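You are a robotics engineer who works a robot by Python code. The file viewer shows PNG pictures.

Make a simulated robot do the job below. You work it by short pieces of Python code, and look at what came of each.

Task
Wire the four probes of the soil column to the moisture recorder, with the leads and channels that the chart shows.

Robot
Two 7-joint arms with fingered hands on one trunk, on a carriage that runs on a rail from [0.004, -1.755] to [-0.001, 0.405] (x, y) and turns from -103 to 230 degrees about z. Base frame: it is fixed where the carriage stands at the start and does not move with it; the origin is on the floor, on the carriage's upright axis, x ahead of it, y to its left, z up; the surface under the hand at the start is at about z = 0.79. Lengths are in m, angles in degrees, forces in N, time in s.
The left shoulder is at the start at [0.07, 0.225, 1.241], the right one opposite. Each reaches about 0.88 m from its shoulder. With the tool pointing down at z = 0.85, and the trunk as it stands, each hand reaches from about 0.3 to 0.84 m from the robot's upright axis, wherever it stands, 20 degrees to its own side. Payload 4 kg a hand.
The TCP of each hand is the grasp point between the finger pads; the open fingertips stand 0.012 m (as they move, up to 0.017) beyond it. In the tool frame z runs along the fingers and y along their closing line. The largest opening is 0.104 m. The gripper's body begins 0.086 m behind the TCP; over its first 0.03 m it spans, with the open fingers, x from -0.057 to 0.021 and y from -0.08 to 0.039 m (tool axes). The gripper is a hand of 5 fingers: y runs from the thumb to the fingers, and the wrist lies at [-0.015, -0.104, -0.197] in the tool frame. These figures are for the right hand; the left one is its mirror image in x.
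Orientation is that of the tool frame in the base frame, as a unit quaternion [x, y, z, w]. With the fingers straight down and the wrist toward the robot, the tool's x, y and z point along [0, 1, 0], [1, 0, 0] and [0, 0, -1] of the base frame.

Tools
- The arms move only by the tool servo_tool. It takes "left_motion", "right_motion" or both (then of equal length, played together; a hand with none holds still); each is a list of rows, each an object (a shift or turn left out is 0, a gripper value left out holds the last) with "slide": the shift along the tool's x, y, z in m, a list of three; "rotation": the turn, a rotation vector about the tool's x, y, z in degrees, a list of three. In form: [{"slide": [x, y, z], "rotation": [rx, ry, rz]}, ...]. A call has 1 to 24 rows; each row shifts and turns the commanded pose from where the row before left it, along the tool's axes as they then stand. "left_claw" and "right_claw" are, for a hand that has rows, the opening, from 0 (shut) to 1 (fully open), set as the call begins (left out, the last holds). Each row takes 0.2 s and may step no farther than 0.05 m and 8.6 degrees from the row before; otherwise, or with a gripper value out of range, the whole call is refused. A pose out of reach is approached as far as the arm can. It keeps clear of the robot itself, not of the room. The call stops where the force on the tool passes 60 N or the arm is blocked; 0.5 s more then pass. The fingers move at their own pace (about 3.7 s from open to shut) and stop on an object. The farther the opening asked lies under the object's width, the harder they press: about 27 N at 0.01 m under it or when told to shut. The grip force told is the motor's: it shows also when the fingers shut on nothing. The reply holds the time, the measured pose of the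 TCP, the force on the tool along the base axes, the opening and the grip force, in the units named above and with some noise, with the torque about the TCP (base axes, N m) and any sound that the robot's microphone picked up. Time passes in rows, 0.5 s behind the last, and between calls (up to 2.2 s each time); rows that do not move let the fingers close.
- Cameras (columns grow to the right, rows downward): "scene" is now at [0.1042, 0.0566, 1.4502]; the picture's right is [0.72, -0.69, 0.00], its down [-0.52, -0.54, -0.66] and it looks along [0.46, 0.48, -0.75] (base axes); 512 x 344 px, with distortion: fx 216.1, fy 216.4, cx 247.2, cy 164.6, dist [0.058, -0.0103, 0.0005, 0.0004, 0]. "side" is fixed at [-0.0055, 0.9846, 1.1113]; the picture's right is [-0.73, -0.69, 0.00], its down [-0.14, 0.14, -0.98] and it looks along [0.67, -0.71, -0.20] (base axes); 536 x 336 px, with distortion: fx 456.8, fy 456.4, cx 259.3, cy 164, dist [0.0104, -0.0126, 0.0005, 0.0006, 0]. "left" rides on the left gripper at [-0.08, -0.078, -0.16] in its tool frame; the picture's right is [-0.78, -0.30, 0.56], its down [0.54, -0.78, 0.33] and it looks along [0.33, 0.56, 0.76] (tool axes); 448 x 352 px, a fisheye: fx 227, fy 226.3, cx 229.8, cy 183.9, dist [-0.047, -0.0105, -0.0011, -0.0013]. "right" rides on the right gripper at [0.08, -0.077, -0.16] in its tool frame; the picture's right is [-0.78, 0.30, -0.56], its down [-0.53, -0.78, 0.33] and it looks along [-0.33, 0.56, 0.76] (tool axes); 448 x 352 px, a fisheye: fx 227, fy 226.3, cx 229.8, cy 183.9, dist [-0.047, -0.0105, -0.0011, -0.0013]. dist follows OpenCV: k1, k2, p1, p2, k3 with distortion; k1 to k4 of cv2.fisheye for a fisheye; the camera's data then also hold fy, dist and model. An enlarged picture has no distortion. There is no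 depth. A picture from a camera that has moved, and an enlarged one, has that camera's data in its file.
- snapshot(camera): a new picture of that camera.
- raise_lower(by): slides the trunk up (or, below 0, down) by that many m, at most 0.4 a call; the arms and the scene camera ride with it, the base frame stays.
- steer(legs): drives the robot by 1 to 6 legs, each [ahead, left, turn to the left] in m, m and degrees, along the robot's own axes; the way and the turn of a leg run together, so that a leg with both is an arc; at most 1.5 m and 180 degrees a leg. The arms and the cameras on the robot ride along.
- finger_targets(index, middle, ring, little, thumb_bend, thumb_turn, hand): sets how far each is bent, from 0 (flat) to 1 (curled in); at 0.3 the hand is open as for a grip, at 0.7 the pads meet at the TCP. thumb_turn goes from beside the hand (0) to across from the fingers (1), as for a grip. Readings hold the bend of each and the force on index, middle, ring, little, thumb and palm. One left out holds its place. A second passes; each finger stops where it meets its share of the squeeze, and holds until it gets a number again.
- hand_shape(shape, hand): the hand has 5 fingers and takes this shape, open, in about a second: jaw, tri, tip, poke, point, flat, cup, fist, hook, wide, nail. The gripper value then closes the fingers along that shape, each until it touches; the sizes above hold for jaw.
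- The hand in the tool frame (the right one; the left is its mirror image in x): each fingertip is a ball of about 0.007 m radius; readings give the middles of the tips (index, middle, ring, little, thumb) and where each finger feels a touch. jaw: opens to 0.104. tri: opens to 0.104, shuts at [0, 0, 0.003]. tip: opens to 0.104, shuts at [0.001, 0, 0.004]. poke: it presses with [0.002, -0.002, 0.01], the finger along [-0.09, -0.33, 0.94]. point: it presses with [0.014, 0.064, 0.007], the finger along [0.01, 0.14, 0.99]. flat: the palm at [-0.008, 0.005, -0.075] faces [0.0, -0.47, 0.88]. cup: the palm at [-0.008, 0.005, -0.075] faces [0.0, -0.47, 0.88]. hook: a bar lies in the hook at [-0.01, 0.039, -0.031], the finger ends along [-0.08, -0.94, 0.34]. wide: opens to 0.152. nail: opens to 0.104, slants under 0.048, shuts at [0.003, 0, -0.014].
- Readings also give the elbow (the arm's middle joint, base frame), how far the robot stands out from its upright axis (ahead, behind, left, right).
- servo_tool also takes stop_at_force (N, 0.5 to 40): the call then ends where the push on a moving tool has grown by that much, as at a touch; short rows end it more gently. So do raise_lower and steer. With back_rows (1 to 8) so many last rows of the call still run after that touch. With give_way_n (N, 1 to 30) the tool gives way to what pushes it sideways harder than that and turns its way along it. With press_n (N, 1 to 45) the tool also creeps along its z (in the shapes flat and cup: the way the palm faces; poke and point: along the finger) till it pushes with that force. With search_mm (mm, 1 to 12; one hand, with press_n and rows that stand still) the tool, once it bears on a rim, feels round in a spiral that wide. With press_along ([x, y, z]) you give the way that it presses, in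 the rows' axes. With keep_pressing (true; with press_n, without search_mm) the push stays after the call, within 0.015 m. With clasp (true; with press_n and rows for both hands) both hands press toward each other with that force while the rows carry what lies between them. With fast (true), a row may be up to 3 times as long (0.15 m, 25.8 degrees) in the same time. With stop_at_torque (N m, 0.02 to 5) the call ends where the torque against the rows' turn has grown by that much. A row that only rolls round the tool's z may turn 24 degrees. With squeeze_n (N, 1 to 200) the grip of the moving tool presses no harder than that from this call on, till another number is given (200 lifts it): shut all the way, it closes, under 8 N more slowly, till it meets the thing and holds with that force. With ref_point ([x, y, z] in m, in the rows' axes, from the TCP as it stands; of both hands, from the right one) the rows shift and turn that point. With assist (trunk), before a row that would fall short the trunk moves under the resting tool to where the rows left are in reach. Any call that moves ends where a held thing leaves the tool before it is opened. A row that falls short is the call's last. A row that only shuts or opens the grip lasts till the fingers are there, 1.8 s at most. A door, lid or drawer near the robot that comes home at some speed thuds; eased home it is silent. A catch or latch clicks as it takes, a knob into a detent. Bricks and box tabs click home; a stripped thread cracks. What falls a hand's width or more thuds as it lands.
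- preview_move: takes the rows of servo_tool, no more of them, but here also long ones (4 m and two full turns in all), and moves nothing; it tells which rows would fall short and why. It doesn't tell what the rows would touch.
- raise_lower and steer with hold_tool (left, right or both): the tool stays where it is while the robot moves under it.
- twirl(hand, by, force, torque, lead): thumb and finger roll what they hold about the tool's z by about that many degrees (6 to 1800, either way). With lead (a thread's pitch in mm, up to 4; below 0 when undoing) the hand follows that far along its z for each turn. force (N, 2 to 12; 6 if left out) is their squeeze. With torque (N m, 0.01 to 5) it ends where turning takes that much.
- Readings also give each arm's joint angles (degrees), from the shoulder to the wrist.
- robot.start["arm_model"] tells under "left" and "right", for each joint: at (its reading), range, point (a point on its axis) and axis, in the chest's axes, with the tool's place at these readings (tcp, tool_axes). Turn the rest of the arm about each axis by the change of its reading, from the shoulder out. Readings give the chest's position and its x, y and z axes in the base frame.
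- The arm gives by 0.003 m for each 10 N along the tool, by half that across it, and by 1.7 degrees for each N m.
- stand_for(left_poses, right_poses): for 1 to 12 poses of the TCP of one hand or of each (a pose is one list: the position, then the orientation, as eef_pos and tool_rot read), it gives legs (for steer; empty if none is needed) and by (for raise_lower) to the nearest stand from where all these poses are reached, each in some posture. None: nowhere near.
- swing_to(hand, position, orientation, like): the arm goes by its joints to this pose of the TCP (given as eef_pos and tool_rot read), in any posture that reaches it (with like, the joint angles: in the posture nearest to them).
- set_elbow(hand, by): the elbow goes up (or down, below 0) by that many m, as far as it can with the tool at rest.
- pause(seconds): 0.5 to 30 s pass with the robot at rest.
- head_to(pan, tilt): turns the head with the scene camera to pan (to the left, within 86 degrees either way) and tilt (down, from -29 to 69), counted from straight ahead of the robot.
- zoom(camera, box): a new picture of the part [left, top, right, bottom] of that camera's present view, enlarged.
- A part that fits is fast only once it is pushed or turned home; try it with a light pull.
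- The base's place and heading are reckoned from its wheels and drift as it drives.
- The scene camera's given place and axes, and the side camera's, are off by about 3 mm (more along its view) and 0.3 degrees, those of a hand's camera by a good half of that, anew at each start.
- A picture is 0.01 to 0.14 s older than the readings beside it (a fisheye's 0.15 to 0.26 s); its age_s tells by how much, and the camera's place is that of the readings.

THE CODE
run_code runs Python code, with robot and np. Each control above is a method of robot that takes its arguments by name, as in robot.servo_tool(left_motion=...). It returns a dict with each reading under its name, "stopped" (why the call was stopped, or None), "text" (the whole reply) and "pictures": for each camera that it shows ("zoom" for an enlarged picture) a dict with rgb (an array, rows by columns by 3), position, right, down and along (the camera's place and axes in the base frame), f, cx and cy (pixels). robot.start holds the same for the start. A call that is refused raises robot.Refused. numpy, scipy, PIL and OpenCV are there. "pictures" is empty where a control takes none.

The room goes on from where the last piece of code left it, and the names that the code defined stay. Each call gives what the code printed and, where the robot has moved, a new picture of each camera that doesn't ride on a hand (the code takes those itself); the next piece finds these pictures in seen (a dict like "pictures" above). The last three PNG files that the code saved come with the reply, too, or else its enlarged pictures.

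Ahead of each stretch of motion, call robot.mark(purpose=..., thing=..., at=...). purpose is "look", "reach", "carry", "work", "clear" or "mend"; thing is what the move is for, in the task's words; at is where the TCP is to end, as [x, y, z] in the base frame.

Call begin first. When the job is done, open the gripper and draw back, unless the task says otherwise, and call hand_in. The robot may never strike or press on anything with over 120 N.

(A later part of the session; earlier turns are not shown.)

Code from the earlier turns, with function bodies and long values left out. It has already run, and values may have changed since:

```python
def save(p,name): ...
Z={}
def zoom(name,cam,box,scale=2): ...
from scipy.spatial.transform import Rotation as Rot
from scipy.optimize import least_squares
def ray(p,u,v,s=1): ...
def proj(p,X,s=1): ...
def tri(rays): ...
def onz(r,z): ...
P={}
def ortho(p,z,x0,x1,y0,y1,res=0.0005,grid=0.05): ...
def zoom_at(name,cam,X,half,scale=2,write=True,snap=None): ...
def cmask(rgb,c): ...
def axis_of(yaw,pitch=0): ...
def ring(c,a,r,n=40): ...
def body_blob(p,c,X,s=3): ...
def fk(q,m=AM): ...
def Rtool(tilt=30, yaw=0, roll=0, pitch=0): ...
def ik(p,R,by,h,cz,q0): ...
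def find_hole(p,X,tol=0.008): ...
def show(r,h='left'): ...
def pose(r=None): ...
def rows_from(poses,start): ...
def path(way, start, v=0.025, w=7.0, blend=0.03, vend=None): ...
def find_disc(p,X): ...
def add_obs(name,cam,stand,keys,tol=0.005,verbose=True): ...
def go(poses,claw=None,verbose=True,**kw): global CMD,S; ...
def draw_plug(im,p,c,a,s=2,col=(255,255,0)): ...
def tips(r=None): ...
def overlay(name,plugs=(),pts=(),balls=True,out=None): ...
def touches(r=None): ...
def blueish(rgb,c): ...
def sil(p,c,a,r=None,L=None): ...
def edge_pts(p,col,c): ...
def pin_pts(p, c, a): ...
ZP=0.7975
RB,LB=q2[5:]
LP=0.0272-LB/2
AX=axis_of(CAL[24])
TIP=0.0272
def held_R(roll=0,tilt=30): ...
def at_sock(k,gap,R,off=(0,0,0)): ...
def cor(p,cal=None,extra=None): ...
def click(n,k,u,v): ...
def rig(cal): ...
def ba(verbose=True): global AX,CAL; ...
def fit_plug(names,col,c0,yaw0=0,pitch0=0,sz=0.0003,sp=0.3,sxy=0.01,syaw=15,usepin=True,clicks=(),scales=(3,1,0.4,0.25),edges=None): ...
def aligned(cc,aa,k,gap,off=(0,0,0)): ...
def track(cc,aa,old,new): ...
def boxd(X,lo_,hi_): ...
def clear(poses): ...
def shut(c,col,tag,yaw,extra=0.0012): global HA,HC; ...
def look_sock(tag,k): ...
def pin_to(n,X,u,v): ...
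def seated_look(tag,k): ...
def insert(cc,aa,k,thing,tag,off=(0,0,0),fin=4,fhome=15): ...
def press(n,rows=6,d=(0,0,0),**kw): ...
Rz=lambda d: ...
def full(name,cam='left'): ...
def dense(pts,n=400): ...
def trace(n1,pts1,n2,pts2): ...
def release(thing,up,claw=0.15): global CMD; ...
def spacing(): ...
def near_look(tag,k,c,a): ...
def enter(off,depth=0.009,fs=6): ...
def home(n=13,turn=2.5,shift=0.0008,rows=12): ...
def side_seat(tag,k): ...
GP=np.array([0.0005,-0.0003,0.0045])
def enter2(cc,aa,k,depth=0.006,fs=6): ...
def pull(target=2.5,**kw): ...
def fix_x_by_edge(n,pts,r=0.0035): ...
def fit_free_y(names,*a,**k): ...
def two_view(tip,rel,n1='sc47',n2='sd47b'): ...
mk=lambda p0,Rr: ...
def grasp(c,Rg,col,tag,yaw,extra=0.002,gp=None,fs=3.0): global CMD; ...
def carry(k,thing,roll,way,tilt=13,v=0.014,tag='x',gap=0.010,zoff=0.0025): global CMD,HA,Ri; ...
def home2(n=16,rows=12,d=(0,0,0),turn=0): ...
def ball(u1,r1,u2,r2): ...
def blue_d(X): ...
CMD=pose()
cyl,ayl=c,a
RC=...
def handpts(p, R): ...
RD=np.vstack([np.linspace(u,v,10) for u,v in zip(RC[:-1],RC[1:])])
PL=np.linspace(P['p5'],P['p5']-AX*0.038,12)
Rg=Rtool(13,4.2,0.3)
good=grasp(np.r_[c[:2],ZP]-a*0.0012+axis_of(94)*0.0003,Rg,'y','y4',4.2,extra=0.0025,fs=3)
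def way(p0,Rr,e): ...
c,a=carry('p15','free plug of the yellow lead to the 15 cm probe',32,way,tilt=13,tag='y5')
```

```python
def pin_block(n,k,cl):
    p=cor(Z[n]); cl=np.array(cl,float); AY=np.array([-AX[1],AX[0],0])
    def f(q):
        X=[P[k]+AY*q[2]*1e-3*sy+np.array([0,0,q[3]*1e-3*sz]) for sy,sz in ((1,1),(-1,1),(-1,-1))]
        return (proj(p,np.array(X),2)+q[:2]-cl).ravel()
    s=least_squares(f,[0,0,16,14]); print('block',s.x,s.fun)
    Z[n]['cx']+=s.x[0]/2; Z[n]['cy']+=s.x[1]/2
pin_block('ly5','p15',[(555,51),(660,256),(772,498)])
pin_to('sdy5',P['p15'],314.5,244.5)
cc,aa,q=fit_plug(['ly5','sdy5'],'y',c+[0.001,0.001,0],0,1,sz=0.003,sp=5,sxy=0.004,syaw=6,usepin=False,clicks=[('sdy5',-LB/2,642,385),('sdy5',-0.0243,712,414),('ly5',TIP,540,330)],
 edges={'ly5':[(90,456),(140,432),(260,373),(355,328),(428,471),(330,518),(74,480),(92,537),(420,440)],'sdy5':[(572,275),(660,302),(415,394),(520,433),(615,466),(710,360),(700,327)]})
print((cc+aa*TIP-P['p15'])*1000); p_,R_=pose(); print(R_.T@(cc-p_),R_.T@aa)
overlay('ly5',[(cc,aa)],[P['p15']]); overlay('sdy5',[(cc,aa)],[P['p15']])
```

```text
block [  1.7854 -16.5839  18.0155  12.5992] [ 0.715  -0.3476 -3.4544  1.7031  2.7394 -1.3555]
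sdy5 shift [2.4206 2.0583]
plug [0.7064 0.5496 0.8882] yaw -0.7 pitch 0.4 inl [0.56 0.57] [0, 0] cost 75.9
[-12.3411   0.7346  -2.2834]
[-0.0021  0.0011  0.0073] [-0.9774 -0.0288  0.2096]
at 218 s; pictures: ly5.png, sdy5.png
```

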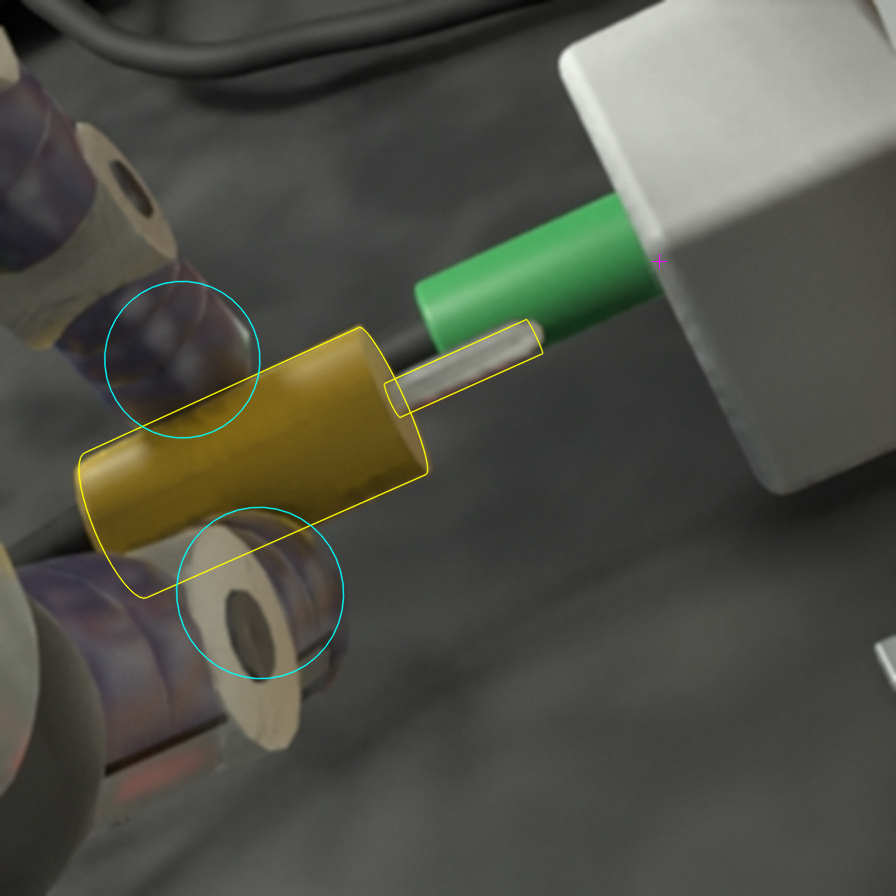

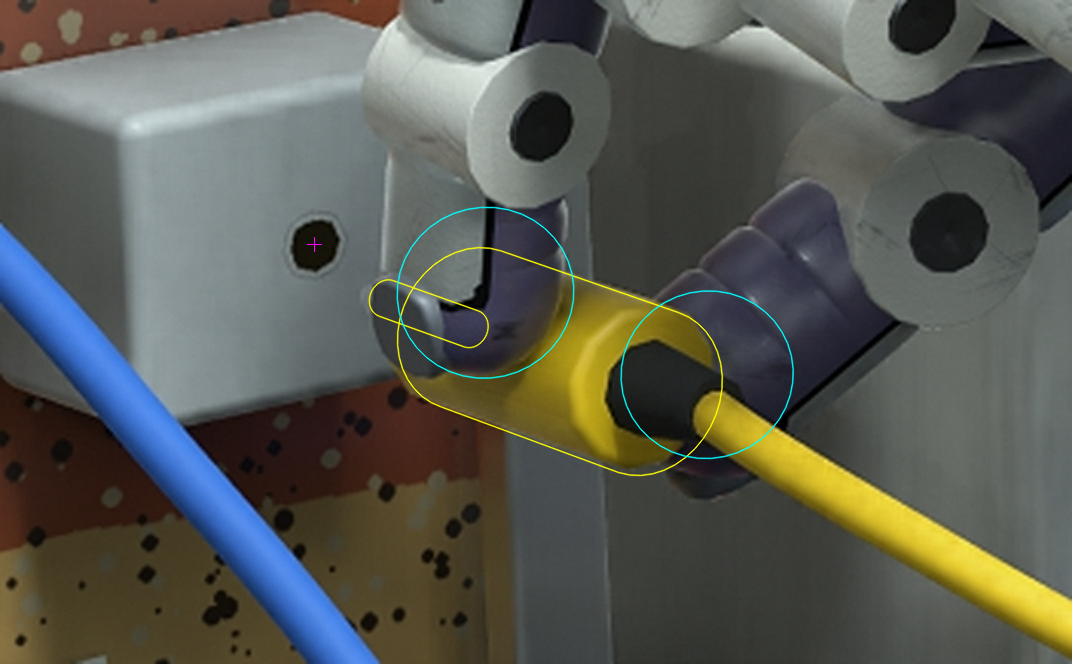

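```python
robot.mark(purpose='work',thing='yellow plug into the 15 cm probe',at=aligned(cc,aa,'p15',-LP)[0].tolist())
e=aligned(cc,aa,'p15',0.003); pb=pose()
go(path([e],CMD,v=0.004,w=3,blend=0.002),squeeze_n=200); c,a=track(cc,aa,pb,pose()); near_look('y6','p15',c,a)
print((c+a*TIP-P['p15'])*1000)
```

```text
t 218.8 stopped None pos [0.7132, 0.5459, 0.8969] F [-1.3, -0.1, 1.3] T [0.02, 0.02, -0.02] w 0.0079 gf 11.3 ff [10.9, 0.0, 0.1, 0.0, 11.4, 0.1]
 bend [0.66, 1.0, 1.0, 1.0, 0.67, 1.0] tips [[-0.0021, 0.0106, 0.0039], [0.0091, -0.0028, -0.0586], [0.024, -0.0052, -0.066], [0.0367, -0.0057, -0.0715], [0.0005, -0.0106, 0.0026]]
 q [22.0, 16.9, 16.6, 77.1, -62.0, -97.7, 90.7] elbow [0.3534, 0.4176, 0.9476] chest [0.0003, 0.2503, 1.2416]
  left_touch [[-0.0011, 0.0068, 0.0055], None, None, None, [0.0, -0.0066, 0.0044]]
  left joints allow a turn about the tool's z of [300.0, -100.0]
 err mm [-1.9  2.1 -0.7] deg [-0.27  0.18  0.44]
[-1.9843  2.2301  1.1558]
at 219 s; pictures: scene, side, ly6.png, sdy6.png
```

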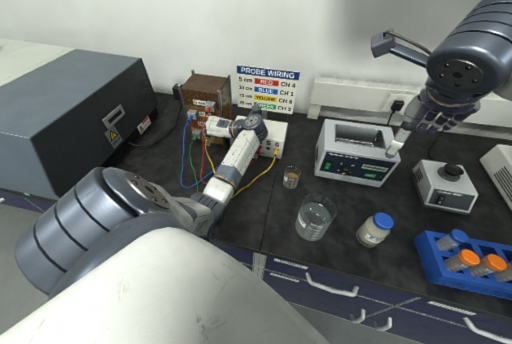

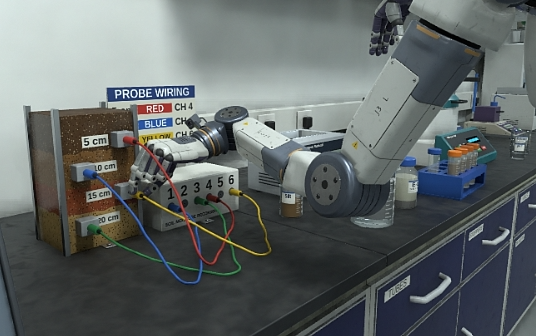

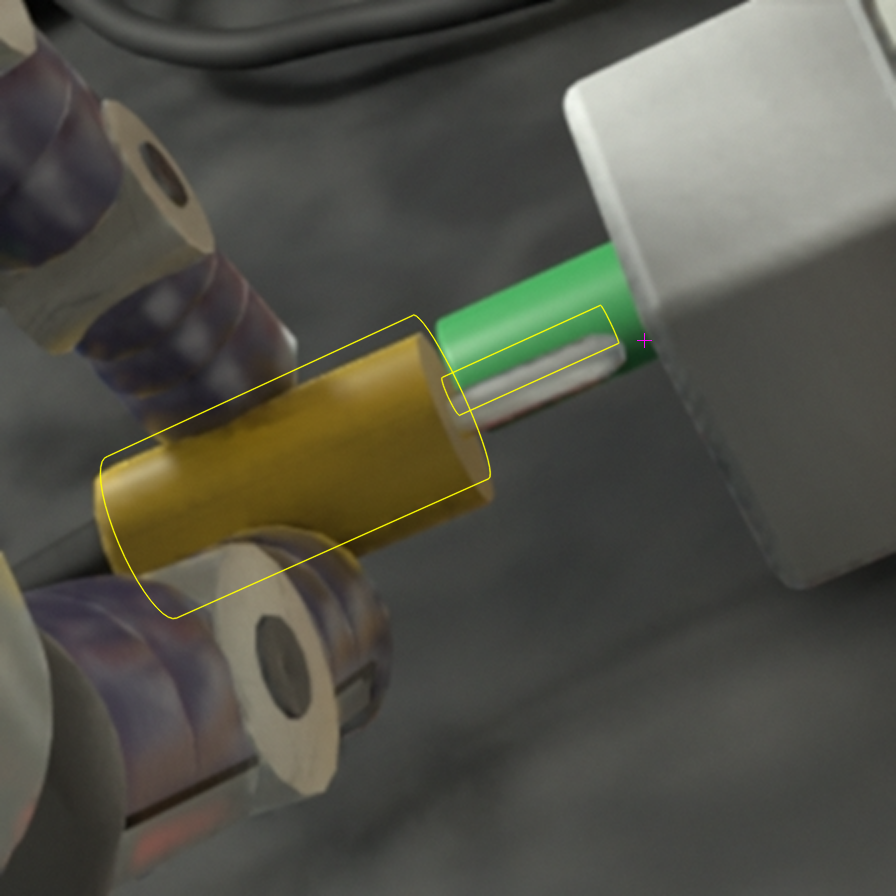

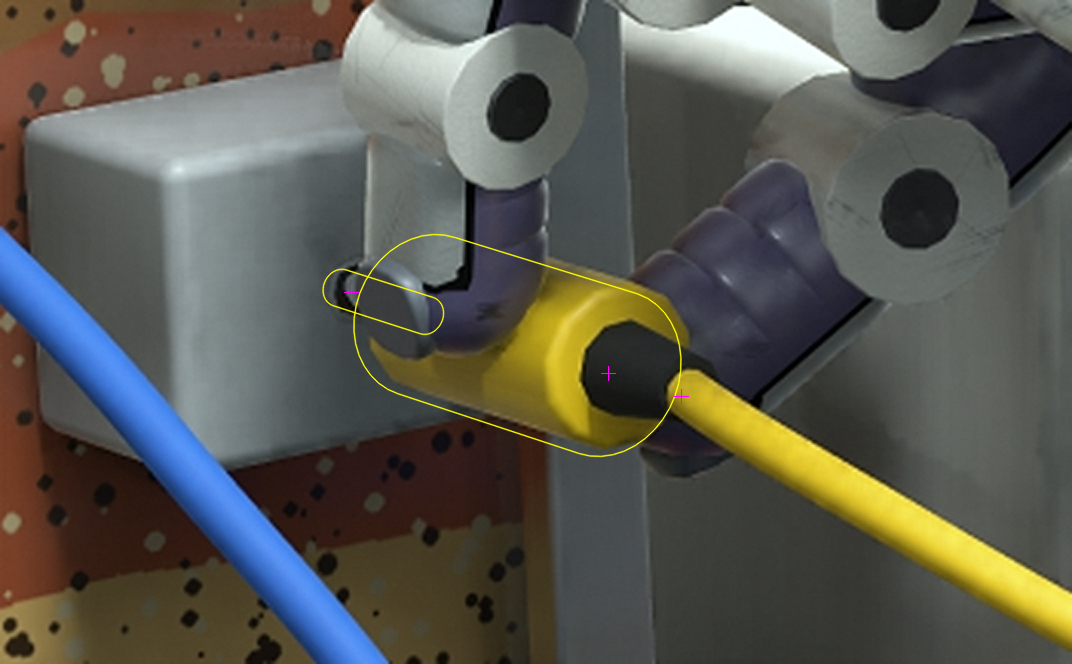

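```python
pin_block('ly6','p15',[(560,90),(651,317),(791,594)])
pin_to('sdy6',P['p15'],358,290)
cc,aa,q=fit_plug(['ly6','sdy6'],'y',c,0,1,sz=0.003,sp=5,sxy=0.004,syaw=6,usepin=False,clicks=[('sdy6',-LB/2,616,365),('sdy6',-0.0243,686,392),('ly6',TIP,621,347),('sdy6',TIP,356,293)],
 edges={'ly6':[(110,468),(160,443),(305,381),(414,335),(493,496),(370,550),(94,490),(112,560),(484,460)],'sdy6':[(552,258),(640,286),(390,378),(490,414),(590,445),(688,345),(675,310)]})
print((cc+aa*TIP-P['p15'])*1000); p_,R_=pose(); print(R_.T@(cc-p_),R_.T@aa)
overlay('ly6',[(cc,aa)],[P['p15']]); overlay('sdy6',[(cc,aa)],[P['p15']])
```

```text
block [ 28.5792 -12.3865  17.0239  13.382 ] [ 4.7027 -1.6232 -6.2384  2.5257  1.5356 -0.9025]
sdy6 shift [ 6.915  -1.5544]
plug [0.7143 0.55   0.8915] yaw -2.2 pitch -2.1 inl [0.33 0.  ] [0, 0] cost 267.2
[-4.4595  0.4306 -0.1098]
[0.0003 0.0006 0.0068] [-0.973  -0.0891  0.2129]
at 219 s; pictures: ly6.png, sdy6.png
```

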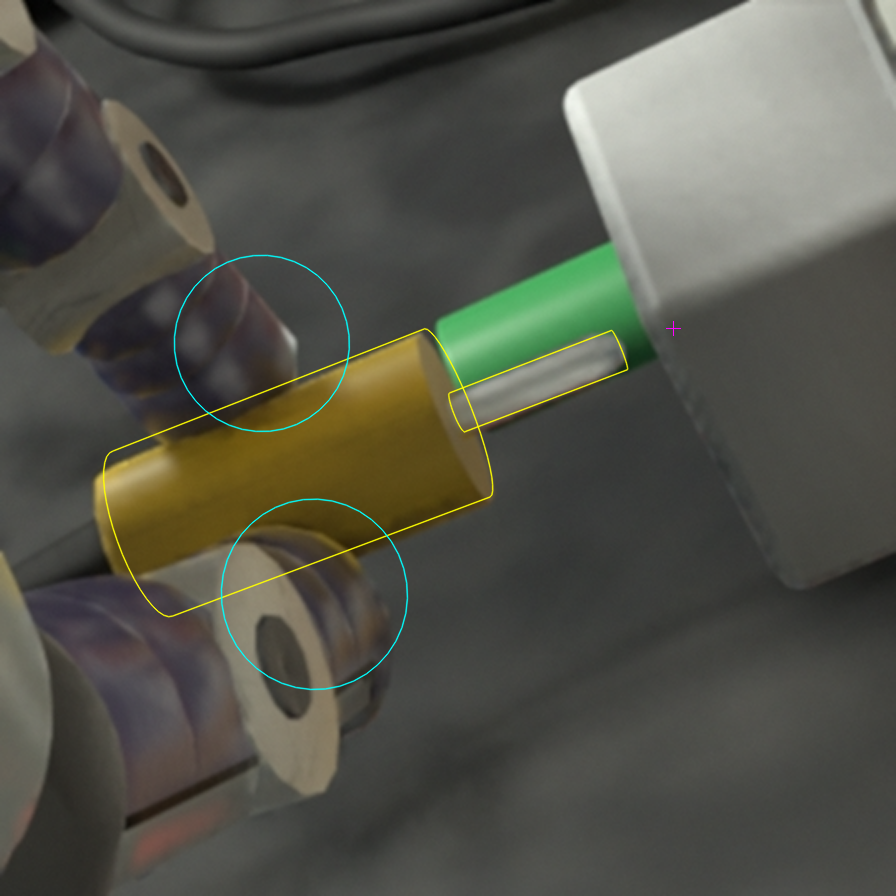

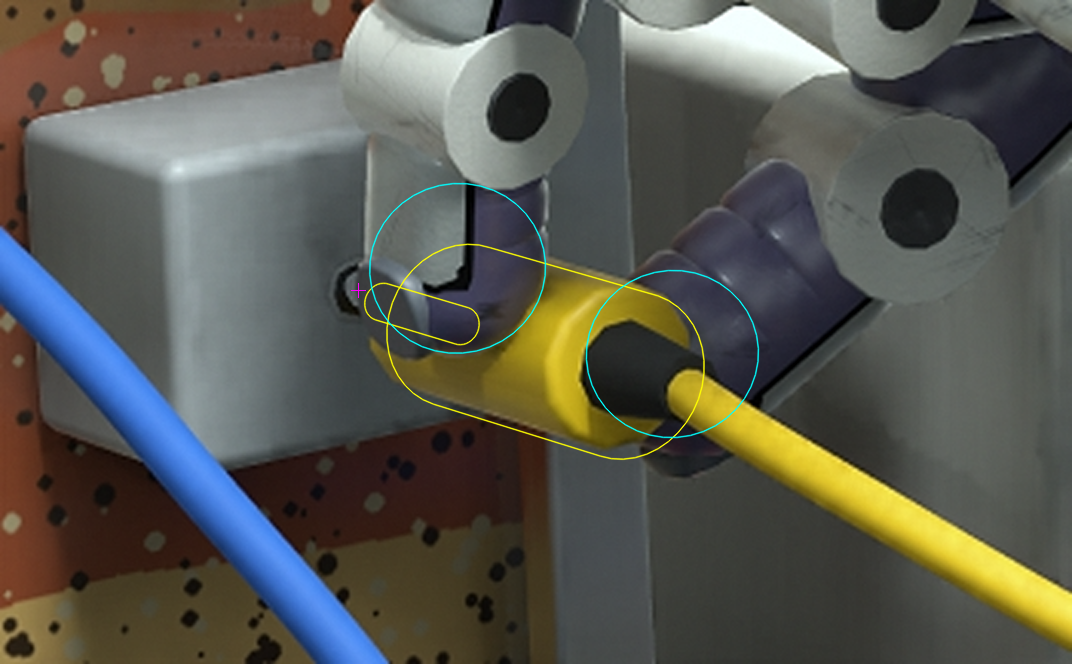

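```python
zoom_at('ly7','left',P['p15']-AX*0.012,38); zoom_at('sdy7','side',P['p15']-AX*0.012,20)
overlay('ly7',[],[P['p15']],balls=True); overlay('sdy7',[],[P['p15']],balls=False)
```

```text
at 219 s; pictures: ly7.png, sdy7.png
```

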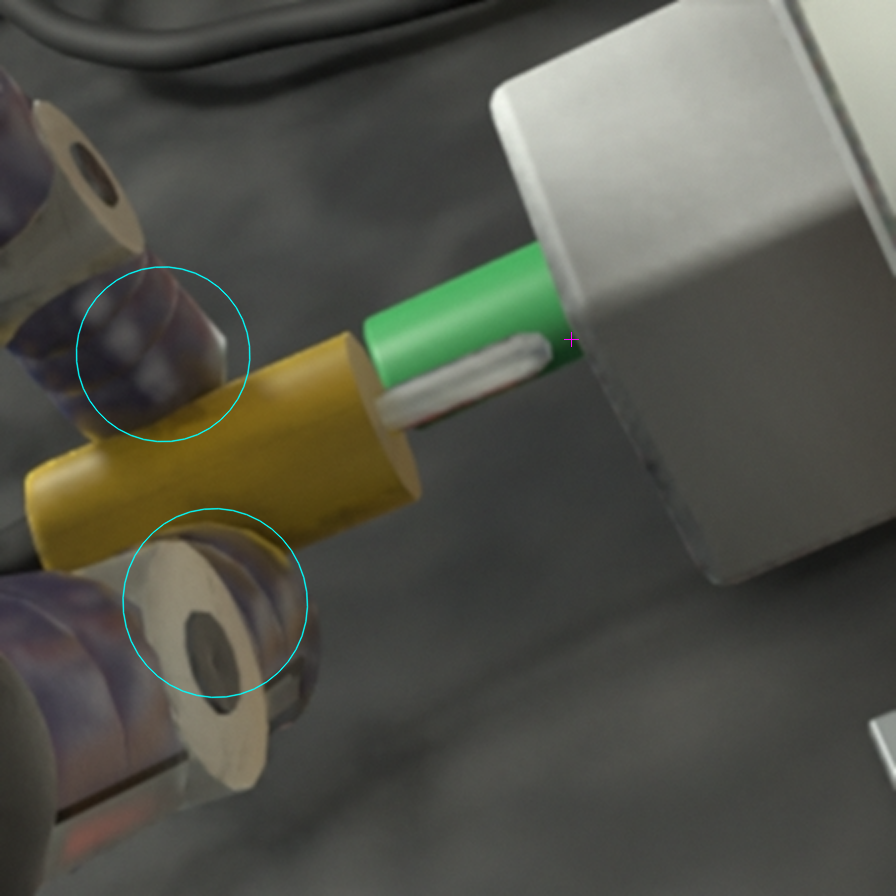

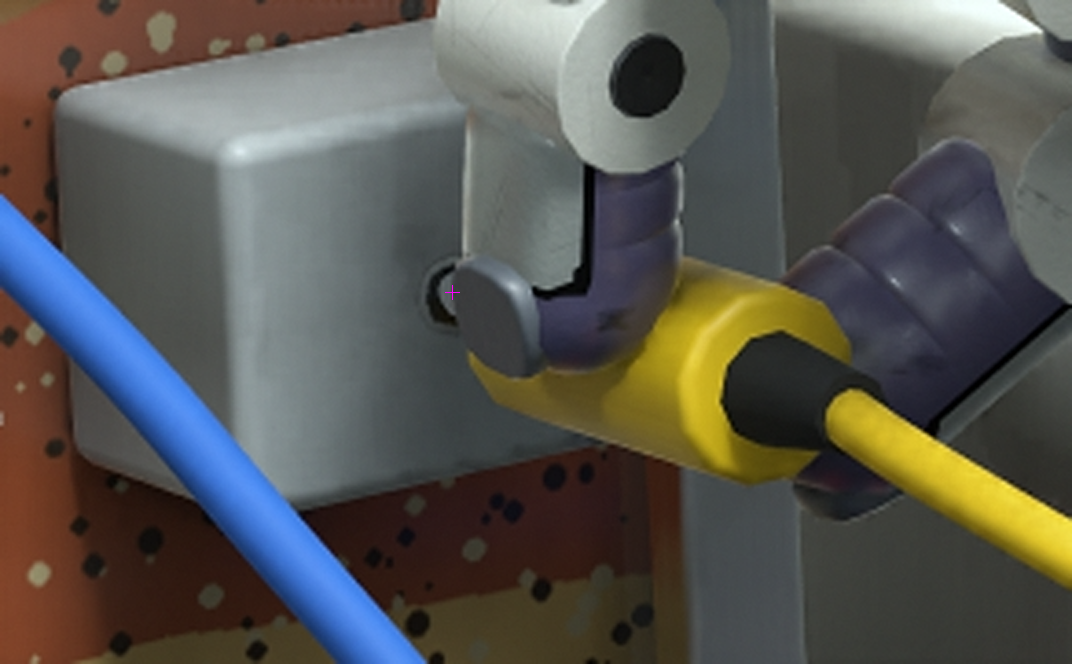

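```python
for cam in ('left','side'):
    r=robot.snapshot(camera=cam); p=r['pictures'][cam]; print({k:v for k,v in p.items() if k!='rgb'}, r.get('clock'), r.get('left_eef_pos'), r.get('left_ft_force'))
zoom_at('ly8','left',P['p15']-AX*0.012,75); 
AY=np.array([-AX[1],AX[0],0])
def corners(k,hy=0.018,hz=0.0138): return [P[k]+AY*hy*sy+np.array([0,0,hz*sz]) for sy,sz in ((1,1),(-1,1),(-1,-1),(1,-1))]
overlay('ly8',[(P['p20']-AX*LB/2,AX),(P['p10']-AX*LB/2,AX)],[P['p15']]+corners('p15')+corners('p10'),balls=False)
overlay('sdy7',[],[P['p15']]+corners('p15'),balls=False)
overlay('sdr2',[],[P['p15']]+corners('p15'),balls=False)
```

```text
{'position': array([0.7612, 0.3883, 1.0032]), 'right': array([ 0.8834, -0.0208, -0.4681]), 'down': array([-0.4278, -0.4433, -0.7877]), 'along': array([-0.1912,  0.8961, -0.4006]), 'f': 227.0, 'cx': 229.8, 'cy': 183.9, 'fy': 226.3, 'dist': array([-0.047 , -0.0105, -0.0011, -0.0013]), 'model': 'fisheye', 'age_s': 0.198} None None None
{'position': array([-0.0055,  0.9846,  1.1113]), 'right': array([-0.7258, -0.6879,  0.    ]), 'down': array([-0.1352,  0.1426, -0.9805]), 'along': array([ 0.6745, -0.7116, -0.1965]), 'f': 456.8, 'cx': 259.3, 'cy': 164.0, 'fy': 456.4, 'dist': array([ 0.0104, -0.0126,  0.0005,  0.0006,  0.    ]), 'model': 'radial', 'age_s': 0.019} None None None
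at 219 s; pictures: ly8.png, sdy7.png, sdr2.png
```

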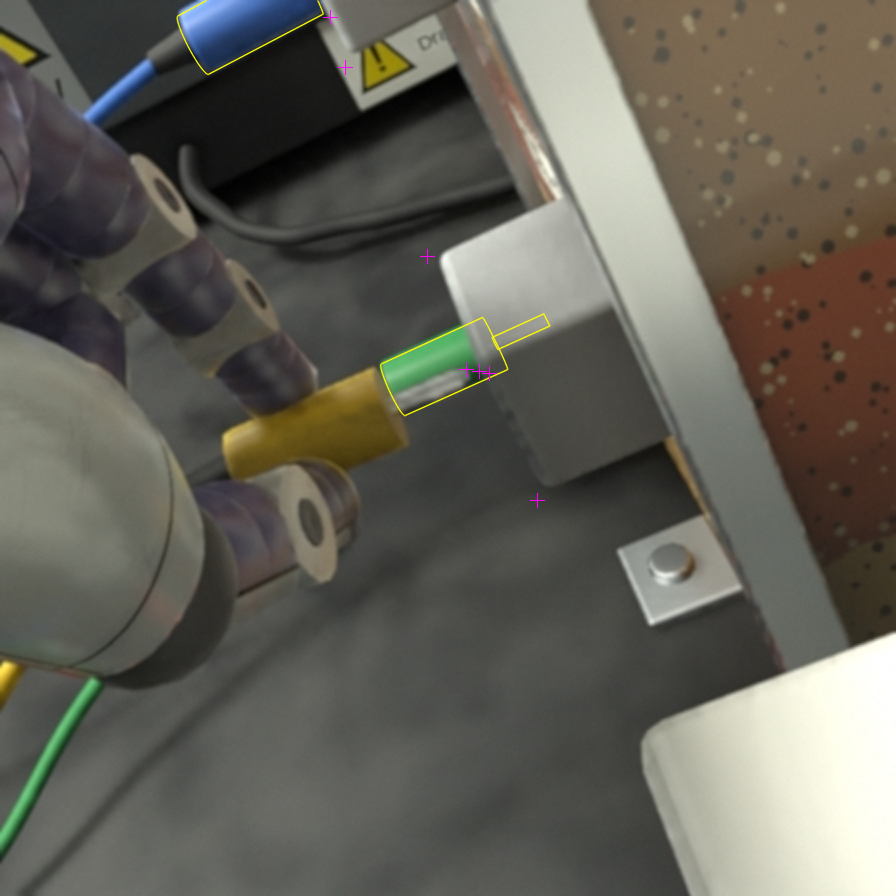

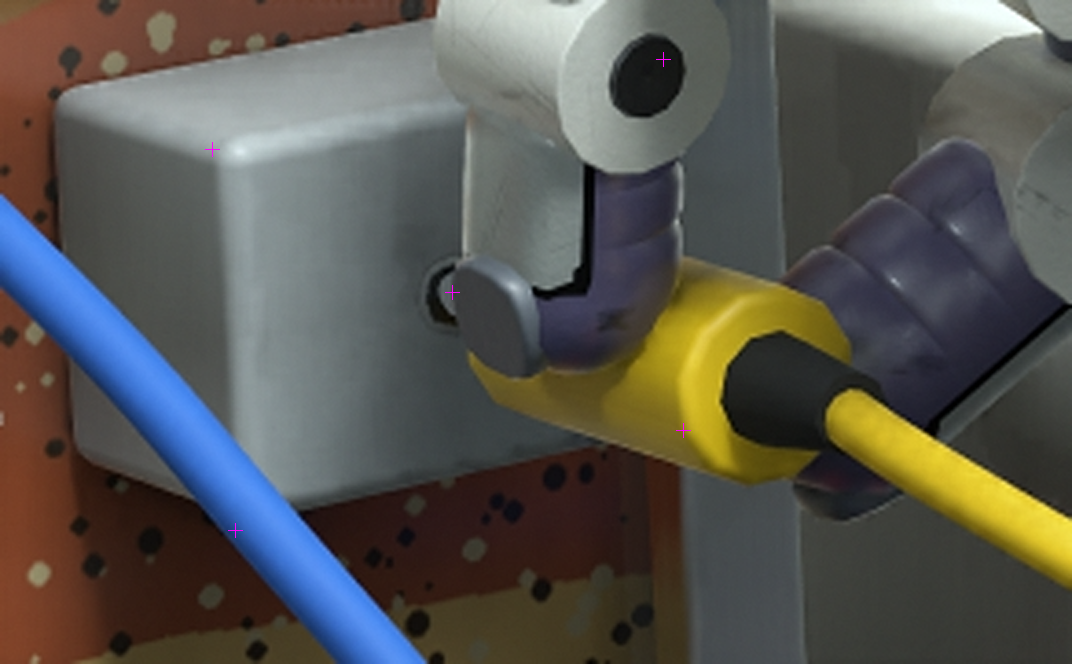

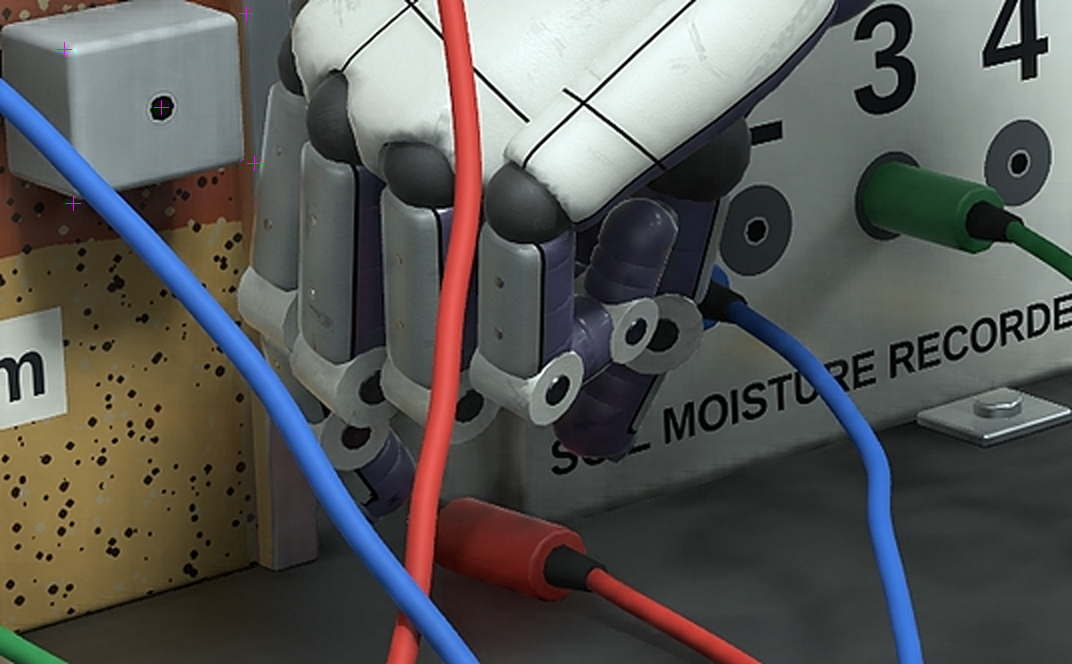

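```python
S=robot.pause(seconds=0.5); show(S)
zoom_at('ly9','left',P['p15']-AX*0.012,38); zoom_at('sdy9','side',P['p15']-AX*0.012,20)
overlay('ly9',[],[P['p15']],balls=True); overlay('sdy9',[],[P['p15']],balls=False)
```

```text
t 219.3 stopped None pos [0.713, 0.5461, 0.8968] F [0.8, -0.1, -1.0] T [-0.04, 0.0, -0.03] w 0.0079 gf 12.2 ff [10.9, 0.0, 0.0, 0.0, 11.3, 0.1]
 bend [0.66, 1.0, 1.0, 1.0, 0.67, 1.0] tips [[-0.0021, 0.0106, 0.0039], [0.0091, -0.0028, -0.0586], [0.024, -0.0052, -0.066], [0.0367, -0.0057, -0.0715], [0.0005, -0.0106, 0.0026]]
 q [22.0, 16.9, 16.6, 77.1, -62.0, -97.7, 90.7] elbow [0.3534, 0.4176, 0.9476] chest [0.0002, 0.2503, 1.2416]
  left_mean force [-0.64, -0.31, -0.09]
  left_touch [[-0.0009, 0.0064, 0.0041], None, None, None, [-0.0004, -0.0063, 0.0048]]
  right_mean force [0.09, -0.22, -0.31]
at 219 s; pictures: scene, side, ly9.png, sdy9.png
```

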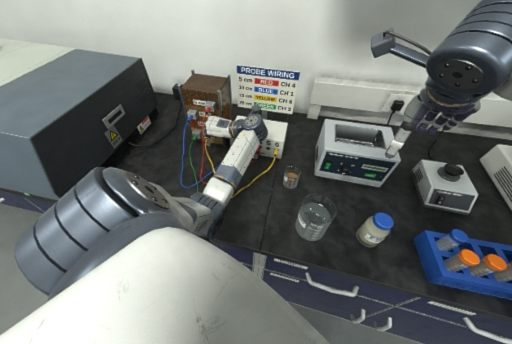

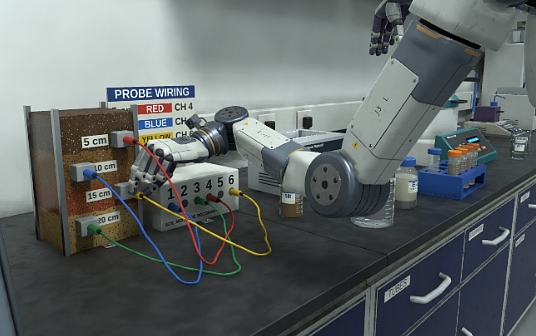

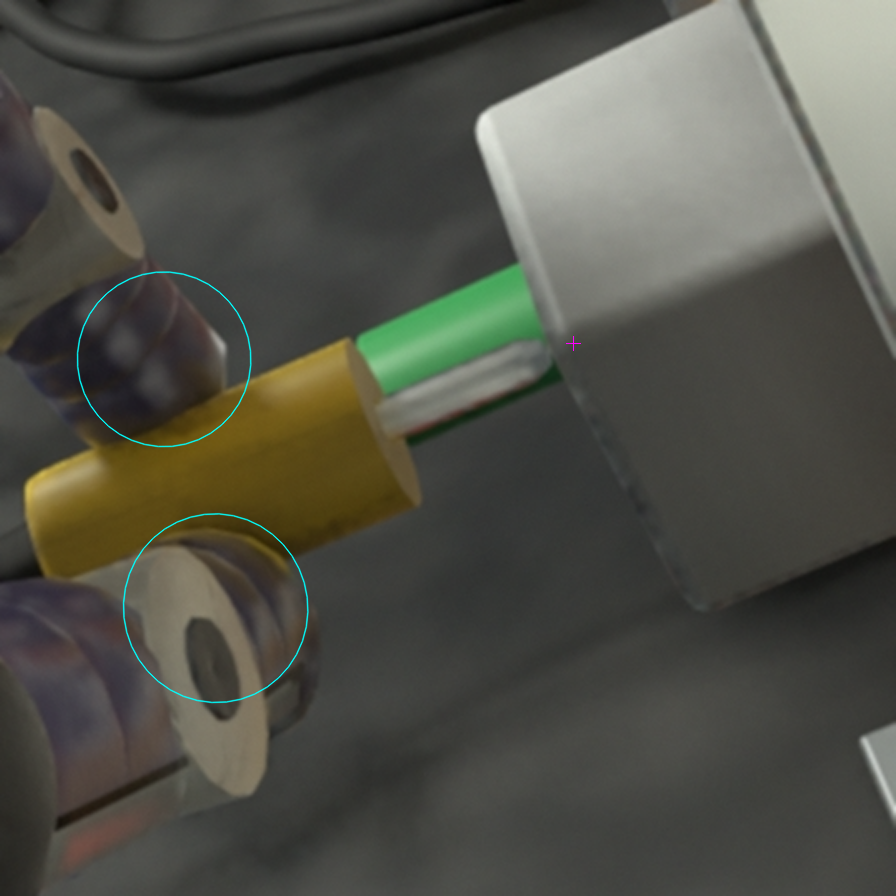

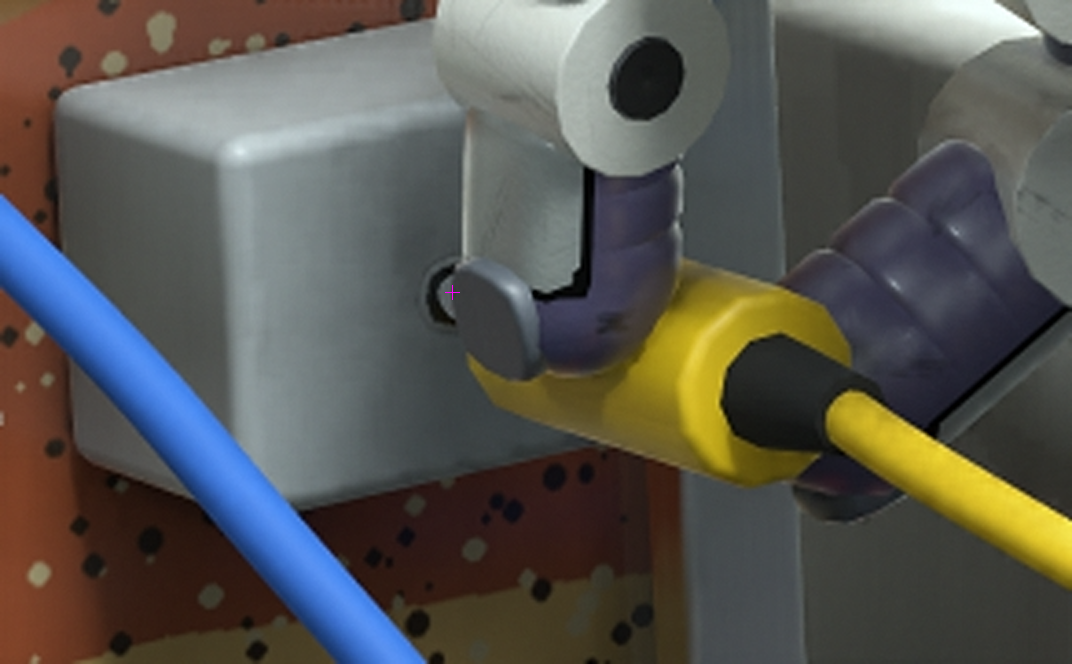

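```python
ok=enter((0,-0.0011,-0.0004),depth=0.0095,fs=5)
print(ok,touches())
near_look('y10','p15',P['p15']-AX*(LB/2+0.007),AX)
```

```text
t 221.1 stopped None pos [0.7213, 0.5431, 0.8961] F [-2.7, -0.1, 0.9] T [0.01, -0.02, 0.01] w 0.0066 gf 27.1 ff [18.9, 0.0, 0.0, 0.1, 17.5, 0.0]
 bend [0.65, 1.0, 1.0, 1.0, 0.68, 1.0] tips [[-0.0006, 0.0124, 0.0044], [0.0091, -0.0028, -0.0586], [0.024, -0.0052, -0.066], [0.0367, -0.0057, -0.0715], [0.0014, -0.0094, 0.0023]]
 q [23.5, 17.2, 16.3, 74.7, -62.2, -97.3, 91.4] elbow [0.3629, 0.4134, 0.9525] chest [-0.0016, 0.2505, 1.2405]
  left_touch [[0.0002, 0.0077, 0.005], None, None, None, [0.0011, -0.0046, 0.0044]]
  left joints allow a turn about the tool's z of [300.0, -90.0]
 err mm [-3.3  0.3 -1.1] deg [-0.16  0.28  0.49]
moved [ 8.3 -3.  -0.7]
True [array([0.7218, 0.5523, 0.896 ]), array([0.7213, 0.5416, 0.8898])]
at 221 s; pictures: scene, side, ly10.png, sdy10.png
```

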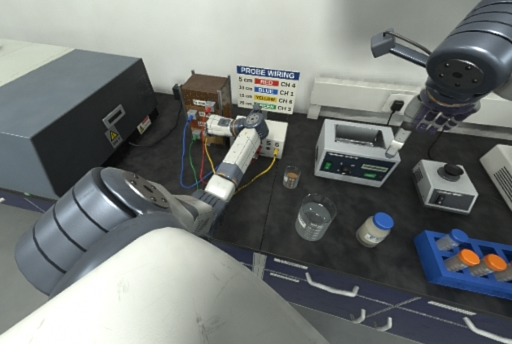

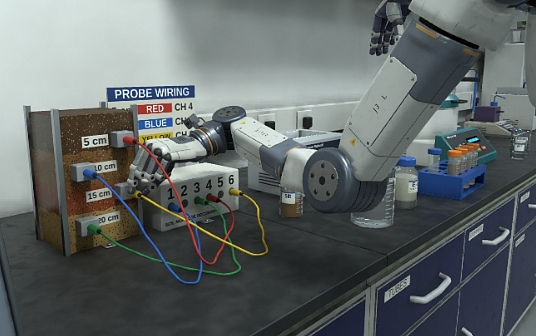

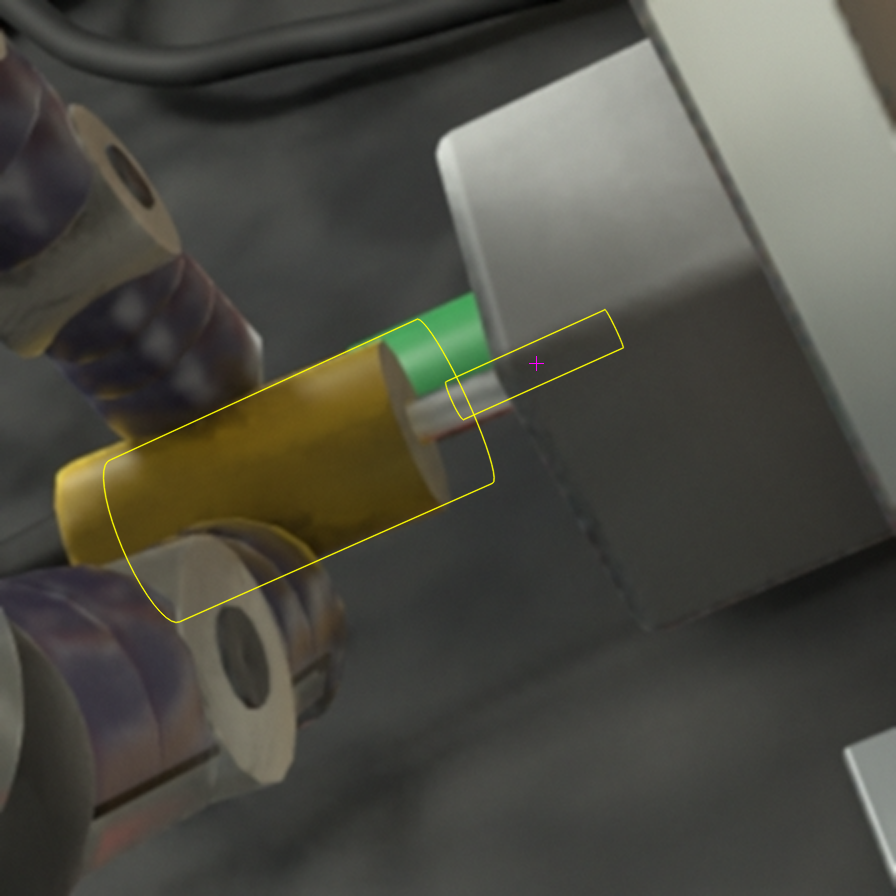

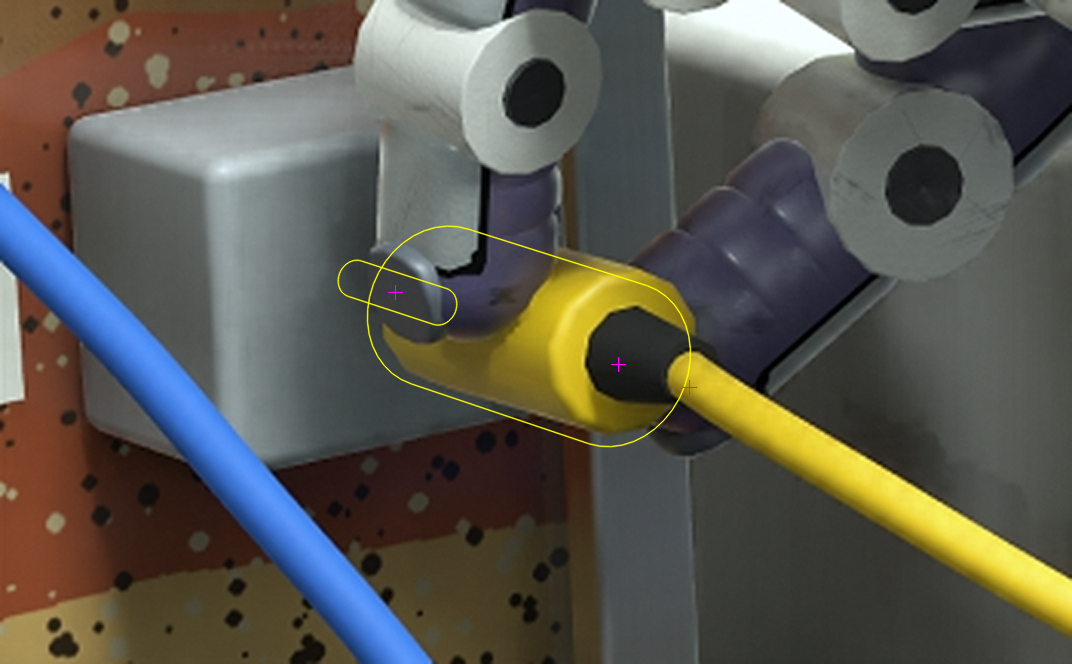

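```python
def home3(n,rows,d,turn):
    st=pose()[0]; p0,Rr=CMD; yv=Rr[:,1]-AX*(Rr[:,1]@AX); yv/=np.linalg.norm(yv); nv=np.cross(AX,yv)
    ps=[(p0+np.array(d)*min(1,i/4),Rot.from_rotvec(nv*np.radians(turn*min(1,i/4))).as_matrix()@Rr) for i in range(1,rows+1)]
    go(ps,press_n=n,press_along=(ps[2][1].T@AX).tolist()); print('moved',(pose()[0]-st)*1000)
home3(14,9,(0,-0.0013,-0.0005),3.5)
print(touches())
near_look('y11','p15',P['p15']-AX*(LB/2),AX)
```

```text
t 223.0 stopped None pos [0.7266, 0.5432, 0.8963] F [-10.8, 0.2, 1.4] T [0.04, 0.0, 0.1] w 0.0053 gf 26.8 ff [23.9, 0.0, 0.0, 0.1, 22.3, 0.0]
 bend [0.66, 1.0, 1.0, 1.0, 0.68, 1.0] tips [[-0.0005, 0.0113, 0.0038], [0.0091, -0.0028, -0.0586], [0.024, -0.0052, -0.066], [0.0367, -0.0057, -0.0715], [0.0036, -0.0086, 0.0033]]
 q [26.4, 17.2, 16.3, 70.0, -63.8, -98.2, 95.6] elbow [0.3736, 0.4066, 0.959] chest [-0.0023, 0.2503, 1.242]
  left_mean force [-8.57, 0.75, 0.99]
  left_touch [[0.0001, 0.008, 0.0061], None, None, None, [0.0031, -0.0049, 0.004]]
  right_mean force [0.09, 0.06, -0.18]
  left joints allow a turn about the tool's z of [300.0, -80.0]
 err mm [ 2.   1.7 -0.4] deg [-0.17  0.06  0.52]
moved [5.3 0.1 0.2]
[array([0.7269, 0.5532, 0.8955]), array([0.7249, 0.5413, 0.8897])]
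at 223 s; pictures: scene, side, ly11.png, sdy11.png
```

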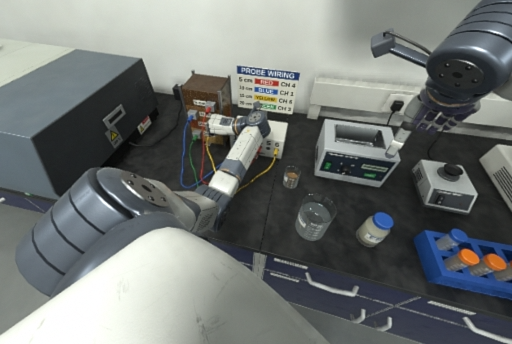

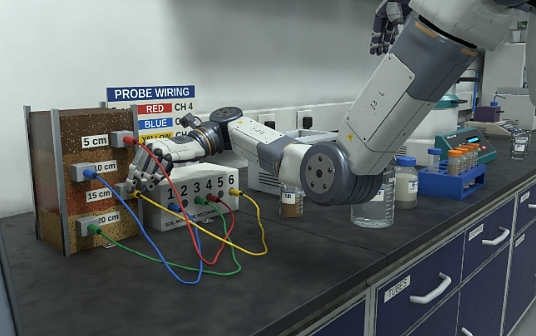

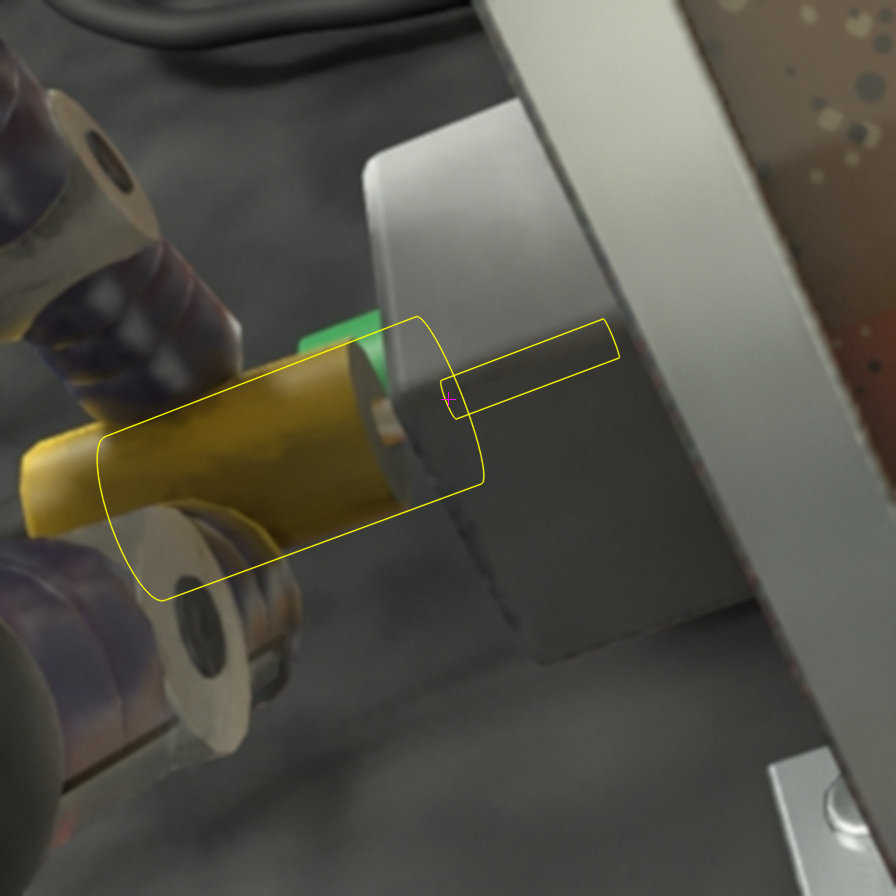

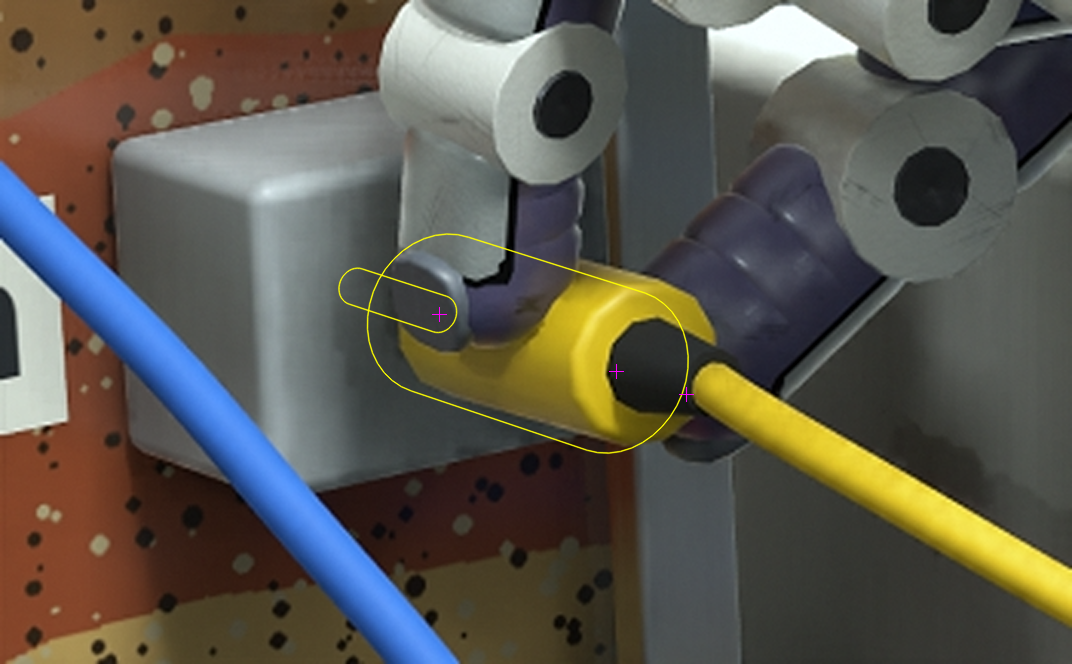

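```python
home3(16,11,(0,-0.0006,-0.0012),3)
print(touches())
near_look('y12','p15',P['p15']-AX*(LB/2),AX)
```

```text
t 225.4 stopped None pos [0.7312, 0.5407, 0.8958] F [-13.7, 0.2, 0.5] T [0.01, 0.04, 0.09] w 0.0054 gf 26.8 ff [25.7, 0.0, 0.1, 0.0, 23.8, 0.0]
 bend [0.66, 1.0, 1.0, 1.0, 0.68, 1.0] tips [[-0.0012, 0.0129, 0.004], [0.0091, -0.0028, -0.0586], [0.024, -0.0052, -0.066], [0.0367, -0.0057, -0.0715], [0.0023, -0.0095, 0.0019]]
 q [28.8, 17.3, 16.3, 66.0, -64.8, -98.7, 98.9] elbow [0.3822, 0.4003, 0.9664] chest [-0.0036, 0.2505, 1.2406]
  left_mean force [-12.19, 0.63, 1.11]
  left_touch [[0.0001, 0.0075, 0.0057], None, None, None, [0.0017, -0.0036, 0.0042]]
  right_mean force [0.13, -0.19, -0.2]
  left joints allow a turn about the tool's z of [290.0, -80.0]
  heard snap
 err mm [ 4.6 -1.9  0.7] deg [ 0.23  0.28 -0.13]
moved [ 4.6 -2.5 -0.5]
[array([0.7311, 0.5501, 0.8951]), array([0.7309, 0.54  , 0.8901])]
at 225 s; pictures: scene, side, ly12.png, sdy12.png
```

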